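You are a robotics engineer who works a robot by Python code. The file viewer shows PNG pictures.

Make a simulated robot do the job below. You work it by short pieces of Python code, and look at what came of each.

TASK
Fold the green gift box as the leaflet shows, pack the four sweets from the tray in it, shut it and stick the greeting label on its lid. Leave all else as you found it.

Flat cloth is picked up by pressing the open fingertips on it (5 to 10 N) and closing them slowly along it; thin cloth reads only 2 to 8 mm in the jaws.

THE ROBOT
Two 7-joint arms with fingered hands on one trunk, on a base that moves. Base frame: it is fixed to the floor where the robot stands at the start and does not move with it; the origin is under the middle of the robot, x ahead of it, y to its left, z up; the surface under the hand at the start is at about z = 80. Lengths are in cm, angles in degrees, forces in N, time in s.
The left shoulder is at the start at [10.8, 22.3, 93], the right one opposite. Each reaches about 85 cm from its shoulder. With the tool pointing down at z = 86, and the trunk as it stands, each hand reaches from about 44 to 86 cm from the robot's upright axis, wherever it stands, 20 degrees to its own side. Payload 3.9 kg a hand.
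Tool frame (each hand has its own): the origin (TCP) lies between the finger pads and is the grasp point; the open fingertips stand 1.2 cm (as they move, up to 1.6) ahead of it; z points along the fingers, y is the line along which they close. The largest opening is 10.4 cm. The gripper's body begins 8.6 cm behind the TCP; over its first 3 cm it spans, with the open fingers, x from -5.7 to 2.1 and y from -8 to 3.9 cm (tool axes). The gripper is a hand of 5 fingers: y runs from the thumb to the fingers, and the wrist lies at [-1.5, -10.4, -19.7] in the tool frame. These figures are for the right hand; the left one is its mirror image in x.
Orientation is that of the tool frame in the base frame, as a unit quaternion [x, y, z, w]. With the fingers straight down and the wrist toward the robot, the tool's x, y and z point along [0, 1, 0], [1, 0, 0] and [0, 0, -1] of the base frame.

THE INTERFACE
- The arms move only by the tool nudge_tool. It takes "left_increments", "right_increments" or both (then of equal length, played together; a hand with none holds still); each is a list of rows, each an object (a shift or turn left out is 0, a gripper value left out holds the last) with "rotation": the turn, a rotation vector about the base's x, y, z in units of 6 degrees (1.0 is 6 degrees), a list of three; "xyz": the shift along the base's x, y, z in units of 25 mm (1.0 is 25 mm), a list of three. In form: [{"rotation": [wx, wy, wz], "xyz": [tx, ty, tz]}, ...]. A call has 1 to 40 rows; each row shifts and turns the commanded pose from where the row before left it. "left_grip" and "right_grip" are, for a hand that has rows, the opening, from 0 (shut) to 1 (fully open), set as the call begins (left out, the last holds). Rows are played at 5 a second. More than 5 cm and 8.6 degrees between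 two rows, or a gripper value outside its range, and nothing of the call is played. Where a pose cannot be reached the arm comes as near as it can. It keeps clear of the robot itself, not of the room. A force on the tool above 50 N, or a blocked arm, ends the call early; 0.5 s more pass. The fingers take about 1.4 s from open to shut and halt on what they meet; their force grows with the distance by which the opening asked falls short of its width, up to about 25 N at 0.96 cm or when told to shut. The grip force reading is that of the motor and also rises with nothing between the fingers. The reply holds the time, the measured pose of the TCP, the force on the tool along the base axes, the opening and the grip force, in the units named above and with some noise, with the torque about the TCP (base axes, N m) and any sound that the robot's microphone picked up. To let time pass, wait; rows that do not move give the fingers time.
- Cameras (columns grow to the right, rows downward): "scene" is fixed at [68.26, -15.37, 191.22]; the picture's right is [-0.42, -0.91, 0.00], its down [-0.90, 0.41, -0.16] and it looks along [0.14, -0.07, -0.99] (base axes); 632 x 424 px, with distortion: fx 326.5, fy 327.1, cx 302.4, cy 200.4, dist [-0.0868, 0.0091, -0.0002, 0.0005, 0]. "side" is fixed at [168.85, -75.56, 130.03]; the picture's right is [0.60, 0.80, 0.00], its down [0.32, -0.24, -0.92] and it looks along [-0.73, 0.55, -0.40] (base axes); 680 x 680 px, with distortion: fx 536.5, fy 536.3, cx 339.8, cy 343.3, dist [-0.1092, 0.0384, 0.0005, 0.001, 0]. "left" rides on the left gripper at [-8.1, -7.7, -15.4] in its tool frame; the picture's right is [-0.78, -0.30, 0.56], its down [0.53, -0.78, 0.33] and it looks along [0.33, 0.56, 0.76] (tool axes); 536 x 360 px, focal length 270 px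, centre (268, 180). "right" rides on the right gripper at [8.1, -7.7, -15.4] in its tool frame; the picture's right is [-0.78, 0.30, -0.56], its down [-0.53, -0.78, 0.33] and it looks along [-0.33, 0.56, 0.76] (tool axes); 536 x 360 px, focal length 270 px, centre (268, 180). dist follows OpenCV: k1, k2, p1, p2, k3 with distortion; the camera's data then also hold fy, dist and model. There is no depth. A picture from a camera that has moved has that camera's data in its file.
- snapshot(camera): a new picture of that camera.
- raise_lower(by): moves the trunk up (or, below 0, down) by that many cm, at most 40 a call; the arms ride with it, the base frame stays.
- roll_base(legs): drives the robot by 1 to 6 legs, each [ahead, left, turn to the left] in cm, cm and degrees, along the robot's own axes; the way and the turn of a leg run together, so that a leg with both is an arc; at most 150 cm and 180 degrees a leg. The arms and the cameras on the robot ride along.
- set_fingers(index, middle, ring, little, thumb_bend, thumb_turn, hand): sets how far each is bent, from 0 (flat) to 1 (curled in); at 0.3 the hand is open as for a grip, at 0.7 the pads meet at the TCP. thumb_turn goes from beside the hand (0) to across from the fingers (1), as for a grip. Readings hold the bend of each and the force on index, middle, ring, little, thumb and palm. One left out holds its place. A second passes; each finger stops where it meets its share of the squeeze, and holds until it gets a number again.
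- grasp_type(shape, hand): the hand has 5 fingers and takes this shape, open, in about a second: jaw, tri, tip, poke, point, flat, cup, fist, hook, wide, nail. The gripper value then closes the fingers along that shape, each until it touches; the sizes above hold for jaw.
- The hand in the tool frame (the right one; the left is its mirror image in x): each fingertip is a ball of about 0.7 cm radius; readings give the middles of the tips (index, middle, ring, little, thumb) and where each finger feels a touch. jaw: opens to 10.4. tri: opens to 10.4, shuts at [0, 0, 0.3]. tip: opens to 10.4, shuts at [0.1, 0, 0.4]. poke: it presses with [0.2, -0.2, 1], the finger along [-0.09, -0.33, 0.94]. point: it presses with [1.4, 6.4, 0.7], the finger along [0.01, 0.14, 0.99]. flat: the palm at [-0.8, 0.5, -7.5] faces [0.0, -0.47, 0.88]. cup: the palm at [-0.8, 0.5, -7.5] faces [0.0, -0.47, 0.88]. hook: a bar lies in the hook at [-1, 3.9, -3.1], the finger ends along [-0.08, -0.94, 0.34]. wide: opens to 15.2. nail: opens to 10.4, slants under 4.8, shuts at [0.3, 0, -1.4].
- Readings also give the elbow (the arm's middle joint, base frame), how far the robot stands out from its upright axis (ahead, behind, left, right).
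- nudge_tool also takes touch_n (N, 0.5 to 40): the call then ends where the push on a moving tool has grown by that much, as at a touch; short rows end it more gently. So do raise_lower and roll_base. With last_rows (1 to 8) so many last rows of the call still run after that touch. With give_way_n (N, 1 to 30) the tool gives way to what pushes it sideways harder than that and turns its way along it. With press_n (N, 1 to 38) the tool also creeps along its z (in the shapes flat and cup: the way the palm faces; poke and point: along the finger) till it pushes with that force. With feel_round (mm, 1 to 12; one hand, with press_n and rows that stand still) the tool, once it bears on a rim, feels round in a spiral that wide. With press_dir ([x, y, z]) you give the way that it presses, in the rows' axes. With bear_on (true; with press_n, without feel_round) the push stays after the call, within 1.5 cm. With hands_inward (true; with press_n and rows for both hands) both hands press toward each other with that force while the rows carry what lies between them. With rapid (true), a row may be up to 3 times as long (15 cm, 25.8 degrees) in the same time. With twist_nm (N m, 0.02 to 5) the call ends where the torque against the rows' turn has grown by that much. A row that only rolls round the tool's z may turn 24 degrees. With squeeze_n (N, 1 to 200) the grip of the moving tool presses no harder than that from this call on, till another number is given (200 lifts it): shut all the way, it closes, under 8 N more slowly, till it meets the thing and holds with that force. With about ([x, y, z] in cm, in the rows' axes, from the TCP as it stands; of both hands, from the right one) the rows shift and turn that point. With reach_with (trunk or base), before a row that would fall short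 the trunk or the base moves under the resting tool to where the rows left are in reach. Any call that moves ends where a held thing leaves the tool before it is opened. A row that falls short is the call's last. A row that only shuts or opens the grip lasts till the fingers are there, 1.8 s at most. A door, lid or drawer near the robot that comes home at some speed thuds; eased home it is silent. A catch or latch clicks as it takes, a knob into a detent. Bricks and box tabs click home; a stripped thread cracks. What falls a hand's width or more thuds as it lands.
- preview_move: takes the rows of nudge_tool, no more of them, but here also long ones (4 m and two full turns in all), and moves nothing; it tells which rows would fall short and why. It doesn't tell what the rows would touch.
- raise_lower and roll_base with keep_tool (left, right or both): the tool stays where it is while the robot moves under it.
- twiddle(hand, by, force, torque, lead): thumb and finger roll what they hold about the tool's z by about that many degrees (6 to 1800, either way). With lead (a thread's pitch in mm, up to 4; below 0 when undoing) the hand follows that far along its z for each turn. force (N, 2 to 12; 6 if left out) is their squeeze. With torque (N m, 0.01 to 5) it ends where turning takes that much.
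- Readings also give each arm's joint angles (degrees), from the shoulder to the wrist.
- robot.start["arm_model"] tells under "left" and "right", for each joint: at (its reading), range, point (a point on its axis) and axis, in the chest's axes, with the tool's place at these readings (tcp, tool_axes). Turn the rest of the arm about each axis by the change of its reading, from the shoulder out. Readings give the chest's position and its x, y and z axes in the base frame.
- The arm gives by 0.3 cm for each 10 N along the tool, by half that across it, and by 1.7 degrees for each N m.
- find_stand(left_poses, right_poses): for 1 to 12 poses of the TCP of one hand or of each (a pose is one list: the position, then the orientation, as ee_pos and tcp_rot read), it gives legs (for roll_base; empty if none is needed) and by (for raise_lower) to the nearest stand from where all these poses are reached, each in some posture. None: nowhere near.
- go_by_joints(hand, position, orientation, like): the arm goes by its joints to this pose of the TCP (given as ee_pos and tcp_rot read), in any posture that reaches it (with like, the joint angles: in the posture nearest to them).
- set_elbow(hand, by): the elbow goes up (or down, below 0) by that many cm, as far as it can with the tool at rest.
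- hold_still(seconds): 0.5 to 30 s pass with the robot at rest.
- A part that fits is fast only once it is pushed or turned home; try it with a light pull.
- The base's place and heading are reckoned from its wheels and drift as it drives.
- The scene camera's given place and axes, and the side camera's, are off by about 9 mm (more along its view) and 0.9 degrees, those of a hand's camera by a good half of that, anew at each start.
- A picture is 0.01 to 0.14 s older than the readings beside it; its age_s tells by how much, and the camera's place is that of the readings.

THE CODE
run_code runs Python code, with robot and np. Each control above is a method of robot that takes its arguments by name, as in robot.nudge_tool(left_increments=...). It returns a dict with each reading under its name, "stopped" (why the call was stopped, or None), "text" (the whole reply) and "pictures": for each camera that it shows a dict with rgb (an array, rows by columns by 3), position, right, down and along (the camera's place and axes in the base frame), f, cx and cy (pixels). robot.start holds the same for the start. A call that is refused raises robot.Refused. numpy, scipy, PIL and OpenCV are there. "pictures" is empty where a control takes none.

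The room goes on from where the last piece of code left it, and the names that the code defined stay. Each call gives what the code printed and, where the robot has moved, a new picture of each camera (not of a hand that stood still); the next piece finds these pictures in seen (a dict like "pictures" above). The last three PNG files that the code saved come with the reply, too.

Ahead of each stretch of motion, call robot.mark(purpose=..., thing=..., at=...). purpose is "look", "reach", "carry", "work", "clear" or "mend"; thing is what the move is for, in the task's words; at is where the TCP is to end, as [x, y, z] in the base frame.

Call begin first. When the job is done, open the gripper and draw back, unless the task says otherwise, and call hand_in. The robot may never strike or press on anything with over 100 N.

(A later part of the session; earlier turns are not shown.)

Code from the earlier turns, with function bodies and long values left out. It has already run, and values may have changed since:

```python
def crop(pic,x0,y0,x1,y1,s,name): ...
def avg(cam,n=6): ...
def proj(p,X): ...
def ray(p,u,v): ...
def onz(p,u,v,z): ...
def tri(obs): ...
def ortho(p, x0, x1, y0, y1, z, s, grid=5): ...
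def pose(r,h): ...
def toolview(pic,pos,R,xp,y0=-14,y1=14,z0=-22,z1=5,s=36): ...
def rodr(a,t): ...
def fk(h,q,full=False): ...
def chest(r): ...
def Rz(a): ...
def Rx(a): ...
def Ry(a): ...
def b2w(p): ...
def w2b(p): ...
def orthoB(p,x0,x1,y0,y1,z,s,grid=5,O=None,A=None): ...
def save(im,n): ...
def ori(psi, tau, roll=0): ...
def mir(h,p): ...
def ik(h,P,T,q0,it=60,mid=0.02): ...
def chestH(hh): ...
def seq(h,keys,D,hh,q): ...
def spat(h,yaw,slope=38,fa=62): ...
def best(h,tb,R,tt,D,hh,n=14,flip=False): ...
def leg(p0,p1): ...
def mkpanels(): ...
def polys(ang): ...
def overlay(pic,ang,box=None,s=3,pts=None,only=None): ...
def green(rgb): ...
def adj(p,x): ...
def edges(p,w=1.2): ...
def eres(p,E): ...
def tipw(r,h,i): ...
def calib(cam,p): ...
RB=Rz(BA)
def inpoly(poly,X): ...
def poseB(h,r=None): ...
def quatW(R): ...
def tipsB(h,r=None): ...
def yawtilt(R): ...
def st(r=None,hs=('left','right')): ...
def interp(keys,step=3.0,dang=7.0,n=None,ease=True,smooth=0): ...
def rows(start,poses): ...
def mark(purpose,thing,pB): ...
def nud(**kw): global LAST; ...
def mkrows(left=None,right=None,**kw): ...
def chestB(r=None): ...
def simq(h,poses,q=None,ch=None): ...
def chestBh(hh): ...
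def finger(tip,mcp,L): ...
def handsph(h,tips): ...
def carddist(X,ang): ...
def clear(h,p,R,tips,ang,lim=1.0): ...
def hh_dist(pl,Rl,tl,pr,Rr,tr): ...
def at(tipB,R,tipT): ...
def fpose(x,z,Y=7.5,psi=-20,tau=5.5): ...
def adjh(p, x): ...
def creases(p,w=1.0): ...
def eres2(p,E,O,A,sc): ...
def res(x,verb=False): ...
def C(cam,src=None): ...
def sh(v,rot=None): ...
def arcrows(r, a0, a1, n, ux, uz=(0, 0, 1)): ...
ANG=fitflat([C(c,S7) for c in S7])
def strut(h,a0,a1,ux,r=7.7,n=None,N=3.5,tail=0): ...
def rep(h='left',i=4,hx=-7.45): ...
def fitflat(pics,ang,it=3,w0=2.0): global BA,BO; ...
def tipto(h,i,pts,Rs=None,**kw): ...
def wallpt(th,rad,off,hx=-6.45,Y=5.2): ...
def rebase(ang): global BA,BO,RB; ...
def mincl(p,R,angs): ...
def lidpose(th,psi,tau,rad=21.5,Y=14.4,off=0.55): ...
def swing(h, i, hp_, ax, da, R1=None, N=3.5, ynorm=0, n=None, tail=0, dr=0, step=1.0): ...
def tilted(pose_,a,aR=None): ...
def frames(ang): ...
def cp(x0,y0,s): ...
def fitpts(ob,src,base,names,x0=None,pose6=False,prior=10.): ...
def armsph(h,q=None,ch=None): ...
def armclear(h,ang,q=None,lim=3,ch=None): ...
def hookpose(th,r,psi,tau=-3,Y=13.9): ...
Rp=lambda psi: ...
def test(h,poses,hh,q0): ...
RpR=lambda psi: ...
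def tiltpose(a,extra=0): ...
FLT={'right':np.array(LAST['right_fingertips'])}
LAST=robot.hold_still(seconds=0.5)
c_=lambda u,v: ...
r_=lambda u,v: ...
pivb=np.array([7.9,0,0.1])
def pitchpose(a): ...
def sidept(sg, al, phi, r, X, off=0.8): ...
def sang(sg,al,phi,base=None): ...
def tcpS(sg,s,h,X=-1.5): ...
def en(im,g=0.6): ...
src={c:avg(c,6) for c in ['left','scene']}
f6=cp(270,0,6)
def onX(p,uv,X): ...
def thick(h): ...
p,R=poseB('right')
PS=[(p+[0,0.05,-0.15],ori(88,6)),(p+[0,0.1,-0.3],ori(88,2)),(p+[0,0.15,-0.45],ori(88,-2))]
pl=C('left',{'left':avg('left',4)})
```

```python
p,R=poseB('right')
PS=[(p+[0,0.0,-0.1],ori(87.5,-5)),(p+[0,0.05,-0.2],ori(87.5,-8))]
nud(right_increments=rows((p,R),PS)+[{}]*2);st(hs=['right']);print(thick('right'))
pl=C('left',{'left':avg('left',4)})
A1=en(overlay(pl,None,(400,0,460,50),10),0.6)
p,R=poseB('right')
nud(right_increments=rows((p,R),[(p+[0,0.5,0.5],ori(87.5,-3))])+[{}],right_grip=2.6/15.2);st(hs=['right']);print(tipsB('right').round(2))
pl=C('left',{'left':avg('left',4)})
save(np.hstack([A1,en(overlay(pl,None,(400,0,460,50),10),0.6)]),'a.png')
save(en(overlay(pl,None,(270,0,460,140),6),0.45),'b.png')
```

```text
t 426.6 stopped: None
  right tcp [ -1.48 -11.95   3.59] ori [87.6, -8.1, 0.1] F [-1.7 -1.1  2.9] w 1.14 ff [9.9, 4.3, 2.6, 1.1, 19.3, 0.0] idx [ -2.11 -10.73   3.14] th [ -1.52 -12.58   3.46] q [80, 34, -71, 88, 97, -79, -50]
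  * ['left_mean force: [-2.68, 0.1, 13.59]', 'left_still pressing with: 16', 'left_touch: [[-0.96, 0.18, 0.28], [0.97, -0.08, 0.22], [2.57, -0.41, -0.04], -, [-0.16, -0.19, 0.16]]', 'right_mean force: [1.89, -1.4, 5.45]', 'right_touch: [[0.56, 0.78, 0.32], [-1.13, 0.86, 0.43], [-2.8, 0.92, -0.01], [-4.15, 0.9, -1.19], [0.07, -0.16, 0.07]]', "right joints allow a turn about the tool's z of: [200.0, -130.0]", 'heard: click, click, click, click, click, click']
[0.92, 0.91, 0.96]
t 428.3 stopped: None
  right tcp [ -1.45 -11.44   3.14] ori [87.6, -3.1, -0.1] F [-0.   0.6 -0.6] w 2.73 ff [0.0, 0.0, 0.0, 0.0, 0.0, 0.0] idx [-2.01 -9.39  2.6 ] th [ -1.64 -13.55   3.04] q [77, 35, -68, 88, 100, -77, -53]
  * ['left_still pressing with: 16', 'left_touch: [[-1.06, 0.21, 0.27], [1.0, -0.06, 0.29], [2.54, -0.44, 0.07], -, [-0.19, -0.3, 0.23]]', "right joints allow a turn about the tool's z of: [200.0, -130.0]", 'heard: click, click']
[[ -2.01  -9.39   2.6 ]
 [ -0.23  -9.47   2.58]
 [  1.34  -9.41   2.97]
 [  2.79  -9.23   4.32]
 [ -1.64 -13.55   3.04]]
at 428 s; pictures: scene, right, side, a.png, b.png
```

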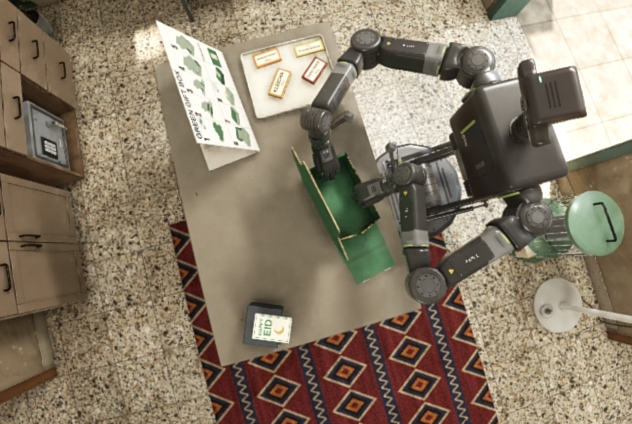

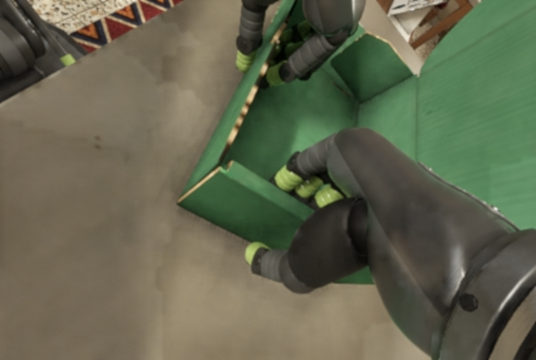

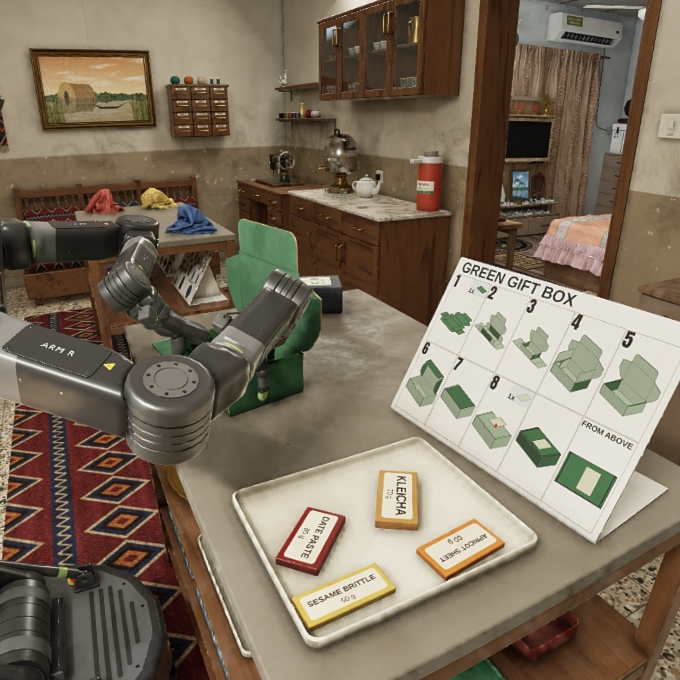

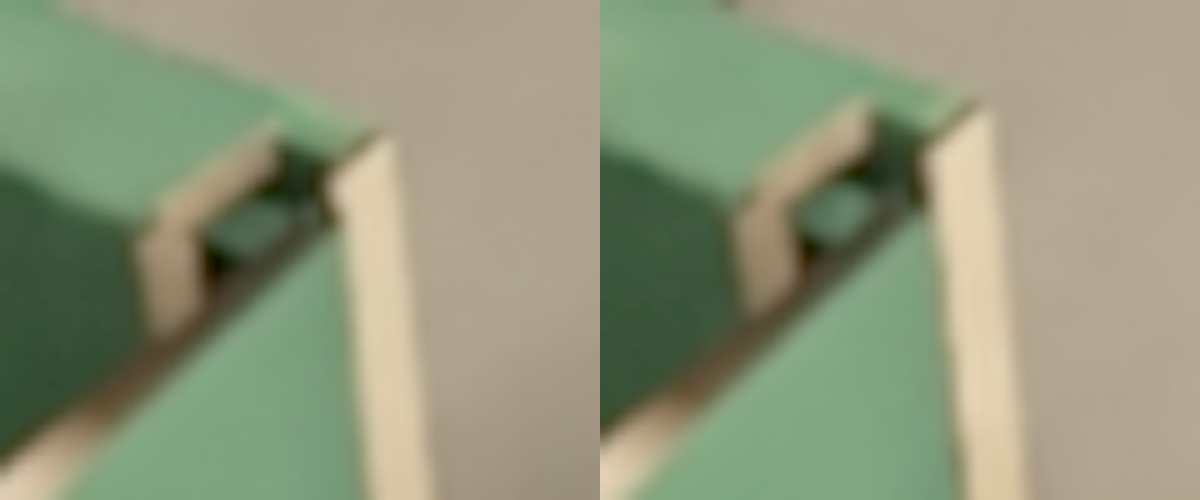

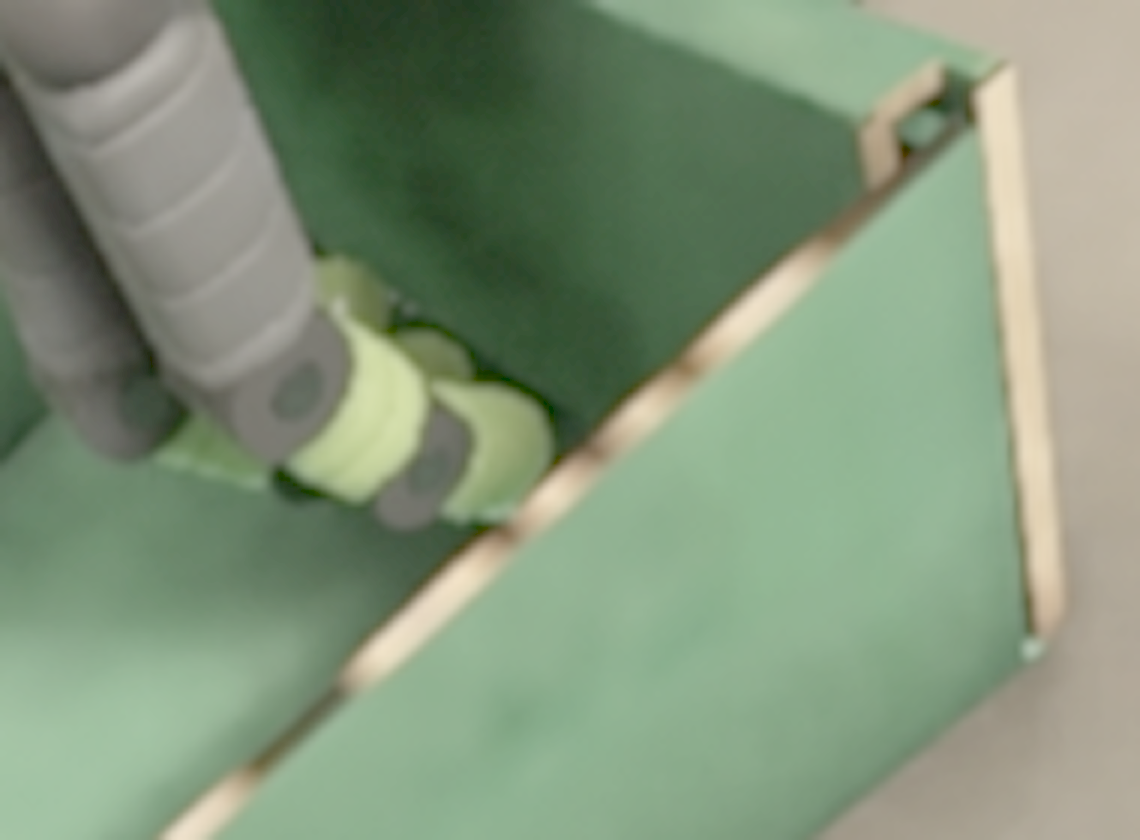

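```python
ANG.update(sideR=90,spR=90,inR=90,ebR=90,efR=90,front=89,back=86,lid=3)
tmL=FLT['left'][1]
pl,Rl=poseB('left');pr,Rr=poseB('right')
kl=[(pl+[0,0,4.5],Rl),(pl+[0,2,8.5],Rl),(np.array([-9.5,15,12.]),ori(-22,2)),(np.array([-12,29,10.]),ori(-45,5)),at([-8.0,31.5,6.5],ori(-56,8),tmL)]
kr=[(pr+[0,0,4],ori(87,0)),(pr+[-0.3,0,8],ori(80,0)),(np.array([-5,-8.5,12.5]),ori(45,0)),(np.array([-7.6,-3.5,12.]),ori(10,0)),(np.array([-7.9,-1.5,9.5]),ori(0,0)),(np.array([-7.9,-1.5,3.0]),ori(0,0))]
args,PS=mkrows(left=kl,right=kr,step=2.6,dang=7.5,smooth=1)
T3=lambda h:mir(h,np.array([[0.56,2.3,0.45],[-1.1,2.3,0.4],[-2.7,2.3,0],[-4.2,2.4,-1.3],[0.1,-2.3,0.3]]))
for (p,R),(p2,R2),q,q2 in zip(PS['left'],PS['right'],simq('left',PS['left']),simq('right',PS['right'])):
    print(np.round(p,1),q,clear('left',p,R,T3('left'),ANG,0.6),np.round(p2,1),q2,clear('right',p2,R2,T3('right'),ANG,0.6),hh_dist(p,R,T3('left'),p2,R2,T3('right')))
```

```text
[-7.6  1.9  4. ] ([95, 22, -96, 125, 48, -96, 107], 0.0, 0) [] [ -1.4 -11.4   4.5] ([79, 36, -68, 87, 102, -78, -52], 0.0, 0) [] (6.5, 'idx1', 'idx1')
[-7.6  2.1  6.1] ([99, 22, -96, 126, 53, -96, 107], 0.0, 0) [] [ -1.5 -11.4   6.5] ([80, 36, -66, 87, 104, -79, -52], 0.0, 0) [] (6.8, 'idx1', 'idx1')
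[-7.6  2.8  8.4] ([104, 23, -95, 127, 57, -95, 107], 0.0, 0) [] [ -1.6 -11.4   8.7] ([82, 37, -66, 89, 104, -79, -48], 0.0, 0) [] (7.4, 'idx1', 'idx1')
[-7.7  4.1 10.2] ([108, 26, -95, 129, 61, -94, 107], 0.0, 0) [] [ -1.8 -11.3  10.5] ([83, 38, -65, 92, 104, -78, -42], 0.0, 0) [] (8.6, 'idx1', 'idx1')
[-8.   6.1 11.1] ([110, 30, -96, 133, 62, -91, 104], 0.0, 0) [] [ -2.3 -10.9  11.3] ([84, 40, -66, 96, 101, -75, -33], 0.0, 0) [] (10.1, 'idx1', 'idx1')
[-8.4  8.5 11.4] ([111, 36, -97, 137, 61, -89, 100], 0.0, 0) [] [ -2.9 -10.4  11.6] ([85, 42, -66, 100, 98, -72, -24], 0.0, 0) [] (11.9, 'idx1', 'idx1')
[-8.8 10.9 11.6] ([112, 43, -96, 141, 61, -86, 96], 0.0, 0) [] [-3.5 -9.9 11.9] ([85, 43, -67, 105, 94, -70, -14], 0.0, 0) [] (13.7, 'idx1', 'idx1')
[-9.2 13.3 11.8] ([111, 49, -95, 144, 61, -84, 89], 0.1, 0) [] [-4.1 -9.3 12.1] ([86, 44, -68, 109, 89, -69, -4], 0.0, 0) [] (15.6, 'idx1', 'idx1')
[-9.6 15.8 11.8] ([108, 56, -91, 144, 64, -82, 78], 0.8, 3) [] [-4.7 -8.8 12.3] ([87, 45, -69, 113, 84, -68, 7], 0.0, 0) [] (17.3, 'cam', 'cam')
[-10.1  18.2  11.5] ([102, 65, -84, 144, 67, -78, 66], 1.4, 4) [] [-5.2 -8.  12.4] ([88, 44, -71, 117, 79, -69, 18], 0.0, 0) [] (18.7, 'cam', 'cam')
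[-10.5  20.6  11.2] ([95, 73, -78, 144, 71, -72, 53], 1.6, 5) [] [-5.7 -7.2 12.4] ([89, 43, -72, 120, 74, -71, 29], 0.0, 0) [] (19.9, 'cam', 'cam')
[-10.9  23.   10.9] ([88, 83, -72, 144, 75, -65, 41], 1.7, 5) [] [-6.2 -6.3 12.3] ([91, 42, -74, 122, 69, -73, 40], 0.0, 0) [] (21.2, 'cam', 'cam')
[-11.4  25.4  10.5] ([82, 92, -69, 144, 81, -56, 28], 1.4, 5) [] [-6.6 -5.3 12.2] ([92, 40, -76, 124, 65, -77, 50], 0.0, 0) [] (22.5, 'cam', 'cam')
[-11.8  27.8  10. ] ([77, 100, -68, 144, 86, -48, 15], 1.0, 3) [] [-7.1 -4.4 12.1] ([94, 37, -78, 126, 61, -81, 61], 0.0, 0) [] (23.6, 'palm', 'cam')
[-12.3  30.    9.2] ([74, 107, -70, 144, 91, -41, 3], 0.6, 2) [] [-7.5 -3.4 11.6] ([96, 34, -81, 127, 59, -85, 71], 0.0, 0) [] (23.7, 'palm', 'cam')
[-12.8  32.1   8. ] ([73, 113, -74, 144, 94, -35, -7], 0.1, 0) [] [-7.8 -2.4 10.4] ([97, 30, -85, 127, 56, -89, 81], 0.0, 0) [] (23.5, 'palm', 'cam')
[-13.3  34.2   6.7] ([73, 116, -80, 142, 103, -32, -22], 0.0, 0) [] [-7.9 -1.7  8.5] ([97, 27, -89, 127, 53, -90, 87], 0.0, 0) [] (24.0, 'palm', 'cam')
[-13.8  36.2   5.4] ([75, 118, -86, 138, 112, -33, -37], 0.0, 0) [] [-7.9 -1.5  6.3] ([95, 27, -92, 127, 50, -88, 89], 0.0, 0) [] (25.5, 'palm', 'cam')
[-14.2  38.    4.2] ([79, 120, -92, 135, 118, -35, -49], 0.0, 0) [] [-7.9 -1.5  4.4] ([94, 27, -94, 126, 47, -86, 90], 0.0, 0) [] (27.0, 'palm', 'cam')
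[-14.6  39.2   3.4] ([82, 121, -95, 133, 121, -37, -55], 0.0, 0) [] [-7.9 -1.5  3. ] ([92, 27, -96, 126, 45, -85, 91], 0.0, 0) [] (28.1, 'palm', 'cam')
at 428 s; pictures: none, as the robot has not moved
```

```python
kl=[(pl+[0,0,4.5],Rl),(pl+[0.5,1.5,8.8],Rl),(np.array([-5,12,13.]),ori(-33,0)),(np.array([-5,26,12.]),ori(-62,2)),at([-5.5,31.5,7.5],ori(-76,6),tmL)]
args,PS=mkrows(left=kl,right=kr,step=2.6,dang=7.5,smooth=1)
for (p,R),(p2,R2),q,q2 in zip(PS['left'],PS['right'],simq('left',PS['left']),simq('right',PS['right'])):
    print(np.round(p,1),q,clear('left',p,R,T3('left'),ANG,1.0),armclear('left',ANG,q[0]),clear('right',p2,R2,T3('right'),ANG,0.6),hh_dist(p,R,T3('left'),p2,R2,T3('right')))
print(simq('left',[at([-5,24,1.3],ori(-76,14),tmL)]*2,q[0]))
r=robot.preview_move(**args);print(r['text'][:600])
```

```text
[-7.6  1.9  4. ] ([95, 22, -96, 125, 48, -96, 107], 0.0, 0) [] [] [] (6.5, 'idx1', 'idx1')
[-7.6  2.   6.1] ([99, 22, -96, 126, 53, -96, 107], 0.0, 0) [] [] [] (6.7, 'idx1', 'idx1')
[-7.4  2.5  8.5] ([104, 23, -95, 126, 57, -95, 107], 0.0, 0) ['th3/front 1.0'] [] [] (7.2, 'idx1', 'idx1')
[-7.1  3.6 10.4] ([108, 25, -95, 127, 61, -93, 106], 0.0, 0) [] [] [] (8.0, 'idx1', 'idx1')
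[-6.6  5.4 11.5] ([110, 31, -95, 130, 62, -89, 98], 0.0, 0) [] [] [] (9.2, 'idx1', 'idx1')
[-6.1  7.7 12.1] ([110, 39, -95, 132, 63, -83, 88], 0.0, 0) [] [] [] (10.6, 'idx1', 'idx1')
[-5.5 10.  12.6] ([110, 46, -93, 133, 64, -77, 76], 0.0, 0) [] [] [] (12.1, 'idx1', 'idx1')
[-5.1 12.4 12.8] ([108, 53, -92, 134, 67, -72, 63], 0.0, 0) [] [] [] (13.8, 'idx1', 'idx1')
[-5.  14.9 12.8] ([107, 60, -90, 135, 70, -68, 52], 0.0, 0) [] [] [] (15.7, 'idx1', 'idx1')
[-5.  17.3 12.6] ([105, 67, -88, 135, 75, -64, 40], 0.0, 0) [] [] [] (17.5, 'idx1', 'idx1')
[-5.  19.8 12.4] ([102, 73, -86, 134, 81, -61, 27], 0.0, 0) [] [] [] (19.3, 'idx1', 'idx1')
[-5.  22.3 12.3] ([100, 78, -84, 132, 88, -58, 14], 0.0, 0) [] [] [] (21.0, 'idx1', 'idx1')
[-5.1 24.7 12. ] ([98, 83, -83, 130, 95, -57, 0], 0.0, 0) [] [] [] (22.8, 'idx1', 'idx1')
[-5.4 27.  11.4] ([95, 87, -82, 128, 101, -56, -12], 0.0, 0) [] [] [] (24.5, 'idx1', 'idx1')
[-5.9 29.2 10.5] ([93, 91, -82, 127, 106, -55, -21], 0.0, 0) [] [] [] (25.5, 'palm', 'cam')
[-6.4 31.4  9.4] ([90, 95, -82, 126, 110, -54, -30], 0.0, 0) [] [] [] (25.5, 'palm', 'cam')
[-7.  33.5  8.4] ([88, 98, -83, 124, 115, -54, -40], 0.0, 0) [] [] [] (25.2, 'palm', 'cam')
[-7.6 35.7  7.3] ([87, 101, -84, 122, 120, -55, -49], 0.0, 0) [] [] [] (25.9, 'palm', 'cam')
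[-8.2 37.9  6.3] ([86, 103, -86, 119, 124, -56, -58], 0.0, 0) [] [] [] (27.4, 'palm', 'cam')
[-8.7 39.8  5.4] ([86, 104, -88, 116, 127, -57, -66], 0.0, 0) [] [] [] (29.0, 'palm', 'cam')
[-9.  41.1  4.7] ([86, 105, -90, 114, 129, -59, -71], 0.0, 0) [] [] [] (30.1, 'palm', 'cam')
[([81, 95, -103, 116, 137, -36, -82], 0.0, 0), ([79, 95, -101, 116, 137, -36, -83], 0.0, 0)]
every row is in reach
left fingertips at the last pose, as now bent (base frame): [[39.8, -45.0, 83.8], [39.1, -43.1, 83.9], [38.4, -41.5, 84.2], [38.1, -40.0, 85.4], [38.4, -44.6, 83.8]]
right fingertips at the last pose, as now bent (base frame): [[80.9, -40.9, 82.8], [82.6, -40.8, 82.8], [84.3, -40.8, 83.2], [85.7, -40.6, 84.5], [81.5, -45.0, 83.0]]
at 428 s; pictures: scene, side
```

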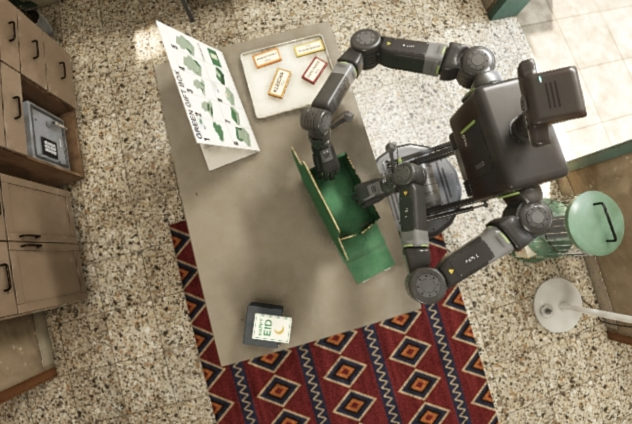

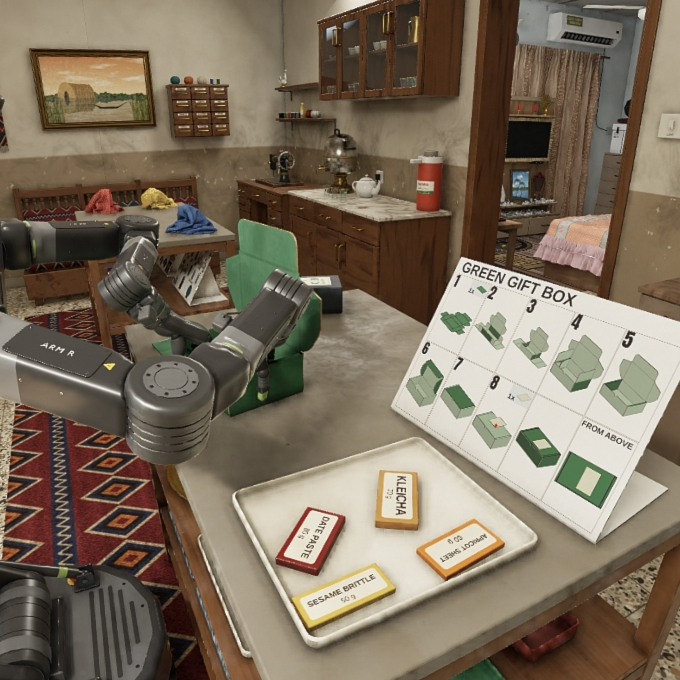

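```python
mark('reach','left side wall of the green gift box',kl[-1][0])
nud(left_increments=[{}]+args['left_increments'],right_increments=[{}]+args['right_increments'],left_grip=0.24,right_grip=0.24);st()
LAST=robot.set_fingers(hand='left',index=0.02,middle=0.02,ring=0.02,little=0.02,thumb_bend=0.3,thumb_turn=0.1)
mark('reach','front wall of the green gift box (to hold it)',poseB('right')[0])
nud(right_increments=[{}],right_grip=0.0);st()
src={c:avg(c,2) for c in ['scene','side','left','right']}
b=dict(ANG)
save(np.hstack([overlay(C('side',src),b,(150,210,370,480),4),overlay(C('scene',src),b,(280,90,410,306),5)]),'a.png')
save(np.vstack([overlay(C('left',src),b,None,2),overlay(C('right',src),b,None,2)]),'c.png')
```

```text
t 435.0 stopped: None
  left tcp [-9.27 41.01  4.04] ori [-75.8, 5.7, 0.2] F [ 0.2  0.7 -0.7] w 3.77 ff [0.0, 0.1, 0.1, 0.0, 0.1, 0.1] idx [-9.3  38.44  3.88] th [-9.94 43.51  3.54] q [88, 106, -94, 115, 128, -57, -72]
  right tcp [-7.92 -1.45  3.26] ori [0.0, -0.0, 0.3] F [-0.2  0.4 -0.4] w 3.28 ff [0.0, 0.1, 0.0, 0.0, 0.1, 0.0] idx [-5.44 -0.9   2.79] th [-10.53  -1.48   2.94] q [81, 27, -85, 126, 40, -93, 84]
  * ["left joints allow a turn about the tool's z of: [150.0, -50.0]", "right joints allow a turn about the tool's z of: [90.0, -240.0]"]
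t 438.2 stopped: None
  left tcp [-9.28 41.01  4.04] ori [-75.8, 5.7, 0.2] F [ 0.1 -0.7  0.7] w 15.04 ff [0.0, 0.0, 0.0, 0.0, 0.0, 0.1] idx [-8.16 31.86  7.12] th [-20.2   43.05   9.03] q [88, 106, -94, 115, 128, -57, -72]
  right tcp [-7.93 -1.45  3.23] ori [0.1, 0.0, 0.3] F [-0.1 -0.2  0.4] w 0.03 ff [15.6, 4.1, 3.1, 0.1, 23.0, 0.0] idx [-7.44 -0.59  2.79] th [-8.59 -1.23  3.05] q [81, 27, -85, 126, 40, -92, 83]
  * ['left_mean force: [0.01, -0.02, 0.05]', 'right_mean force: [0.0, 0.16, 0.25]', 'right_touch: [[0.93, 0.09, 0.4], [-1.07, 0.03, 0.31], [-2.65, -0.09, 0.09], -, [0.21, -0.17, 0.22]]', "right joints allow a turn about the tool's z of: [90.0, -240.0]"]
at 438 s; pictures: scene, right, left, side, a.png, c.png
```

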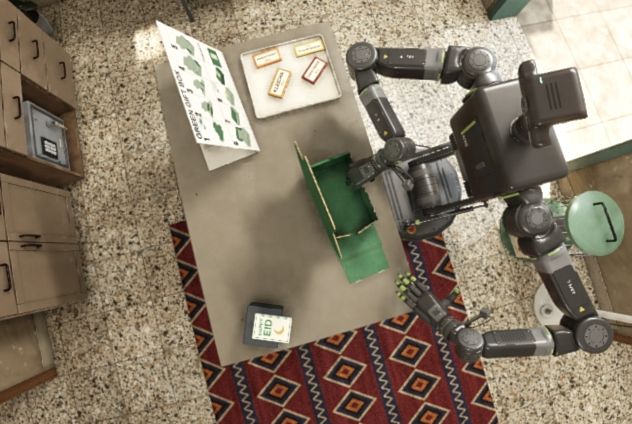

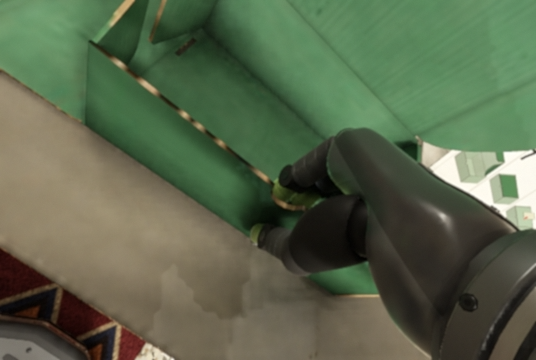

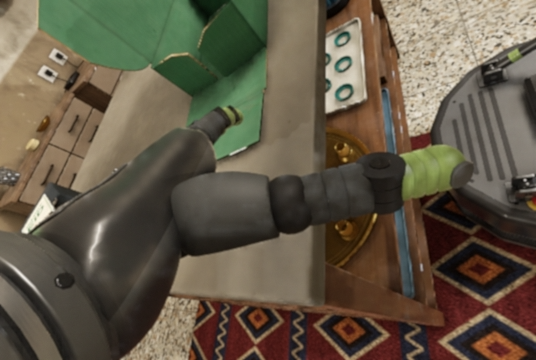

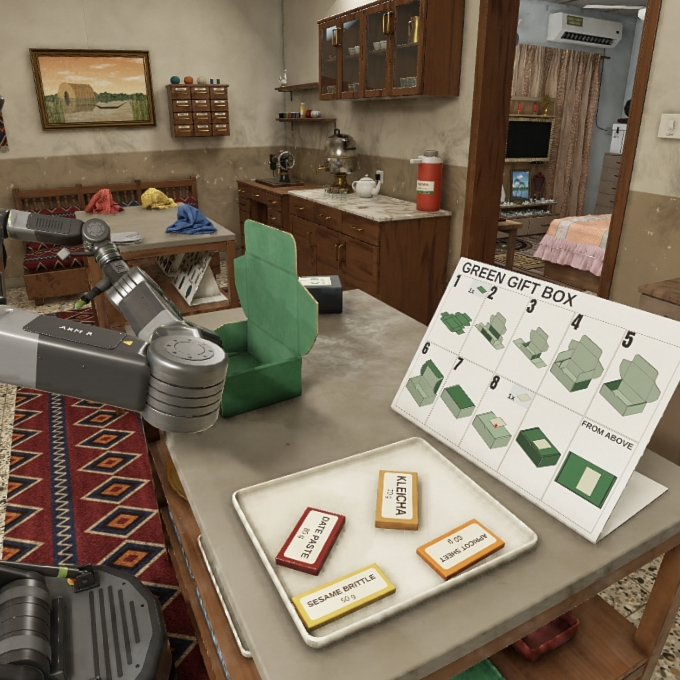

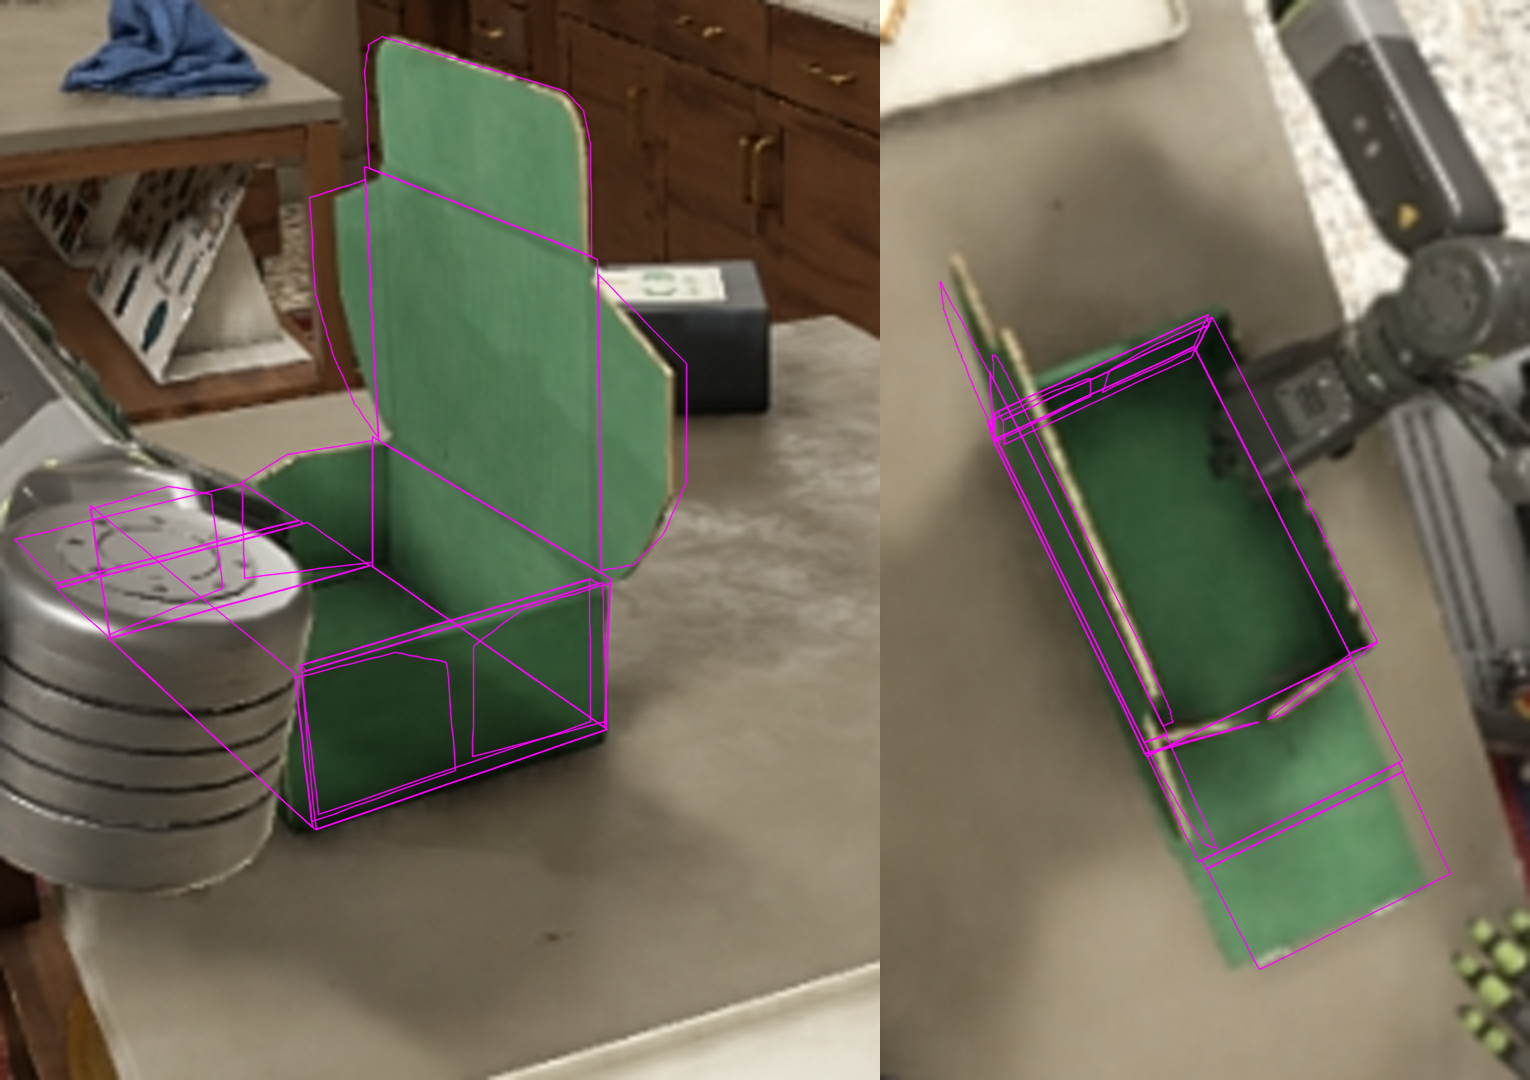

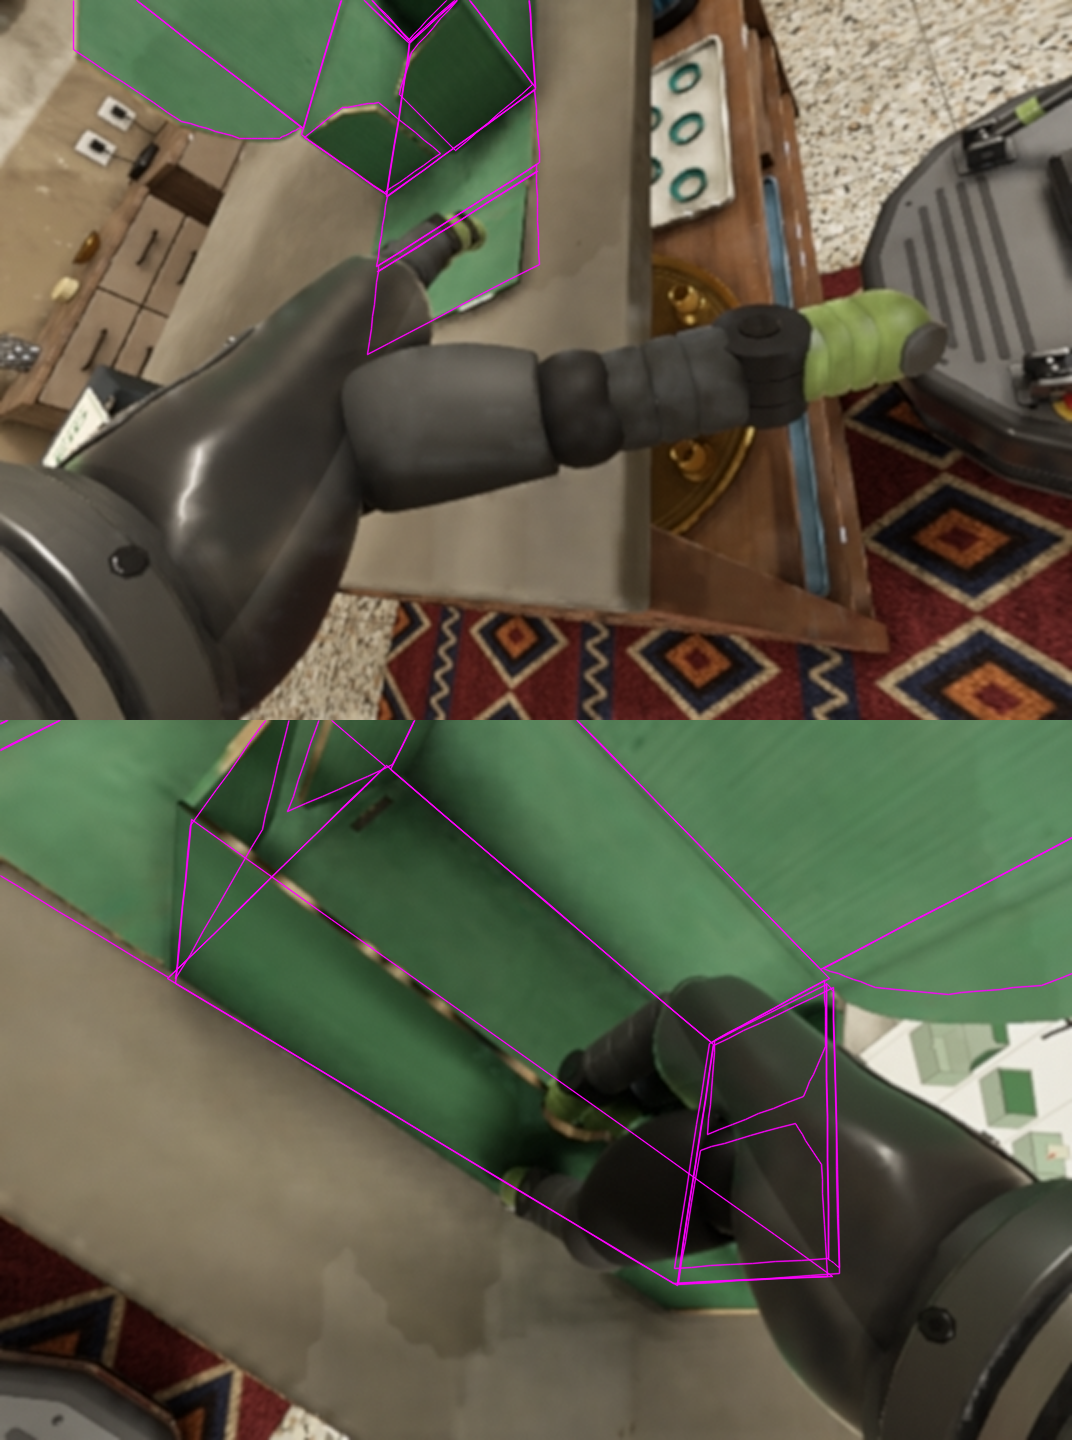

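```python
ANG.update(dx=0.0,dy=-0.35,yaw=-3.5);rebase(ANG)
PL0=tuple(x.copy() for x in poseB('right'));print(PL0[0],yawtilt(PL0[1]))
def pitchpose(a):
    T=Ry(a);return (pivb+T@(PL0[0]-pivb)+[0,0,0.0],T@PL0[1])
keys=[pitchpose(x) for x in (5,10,15,19)]
args,PS=mkrows(right=keys,step=1.1,dang=4);print(simq('right',keys))
mark('work','front wall of the green gift box (to lift the side panel)',keys[-1][0])
nud(**args);st()
src={c:avg(c,2) for c in ['scene','side','left','right']}
a=dict(ANG,pose=np.r_[pivb-Ry(19)@pivb,0,19,0])
save(np.hstack([overlay(C('side',src),a,(150,210,370,480),4),overlay(C('scene',src),a,(280,90,410,306),5)]),'a.png')
save(np.vstack([overlay(C('left',src),a,None,2),overlay(C('right',src),a,None,2)]),'c.png')
```

```text
[-7.84704545 -1.58600316  3.23      ] [3.6, 0.0, 0.3]
[([86, 27, -84, 123, 50, -91, 81], 0.0, 0), ([90, 26, -84, 118, 59, -90, 79], 0.0, 0), ([93, 26, -84, 113, 67, -89, 75], 0.0, 0), ([96, 25, -85, 109, 74, -88, 72], 0.0, 0)]
t 440.6 stopped: None
  left tcp [-11.77  40.73   4.02] ori [-72.3, 5.7, 0.2] F [-0.8 -0.4 -0.4] w 15.09 ff [0.1, 0.0, 0.0, 0.1, 0.0, 0.0] idx [-10.09  31.66   7.1 ] th [-23.15  41.59  10.29] q [88, 106, -94, 115, 128, -57, -72]
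  right tcp [-5.87 -1.53  7.96] ori [3.3, -18.8, 1.5] F [-1.1 -0.3  0.3] w 0.03 ff [15.0, 3.6, 2.8, 0.2, 22.5, 0.0] idx [-5.52 -0.76  7.47] th [-6.53 -1.5   8.05] q [87, 23, -75, 109, 67, -96, 70]
  * ['right_touch: [[0.76, 0.03, 0.39], [-1.12, 0.05, 0.33], [-2.68, -0.23, -0.02], -, [0.08, -0.21, 0.19]]', "right joints allow a turn about the tool's z of: [140.0, -160.0]"]
at 441 s; pictures: scene, right, side, a.png, c.png
```

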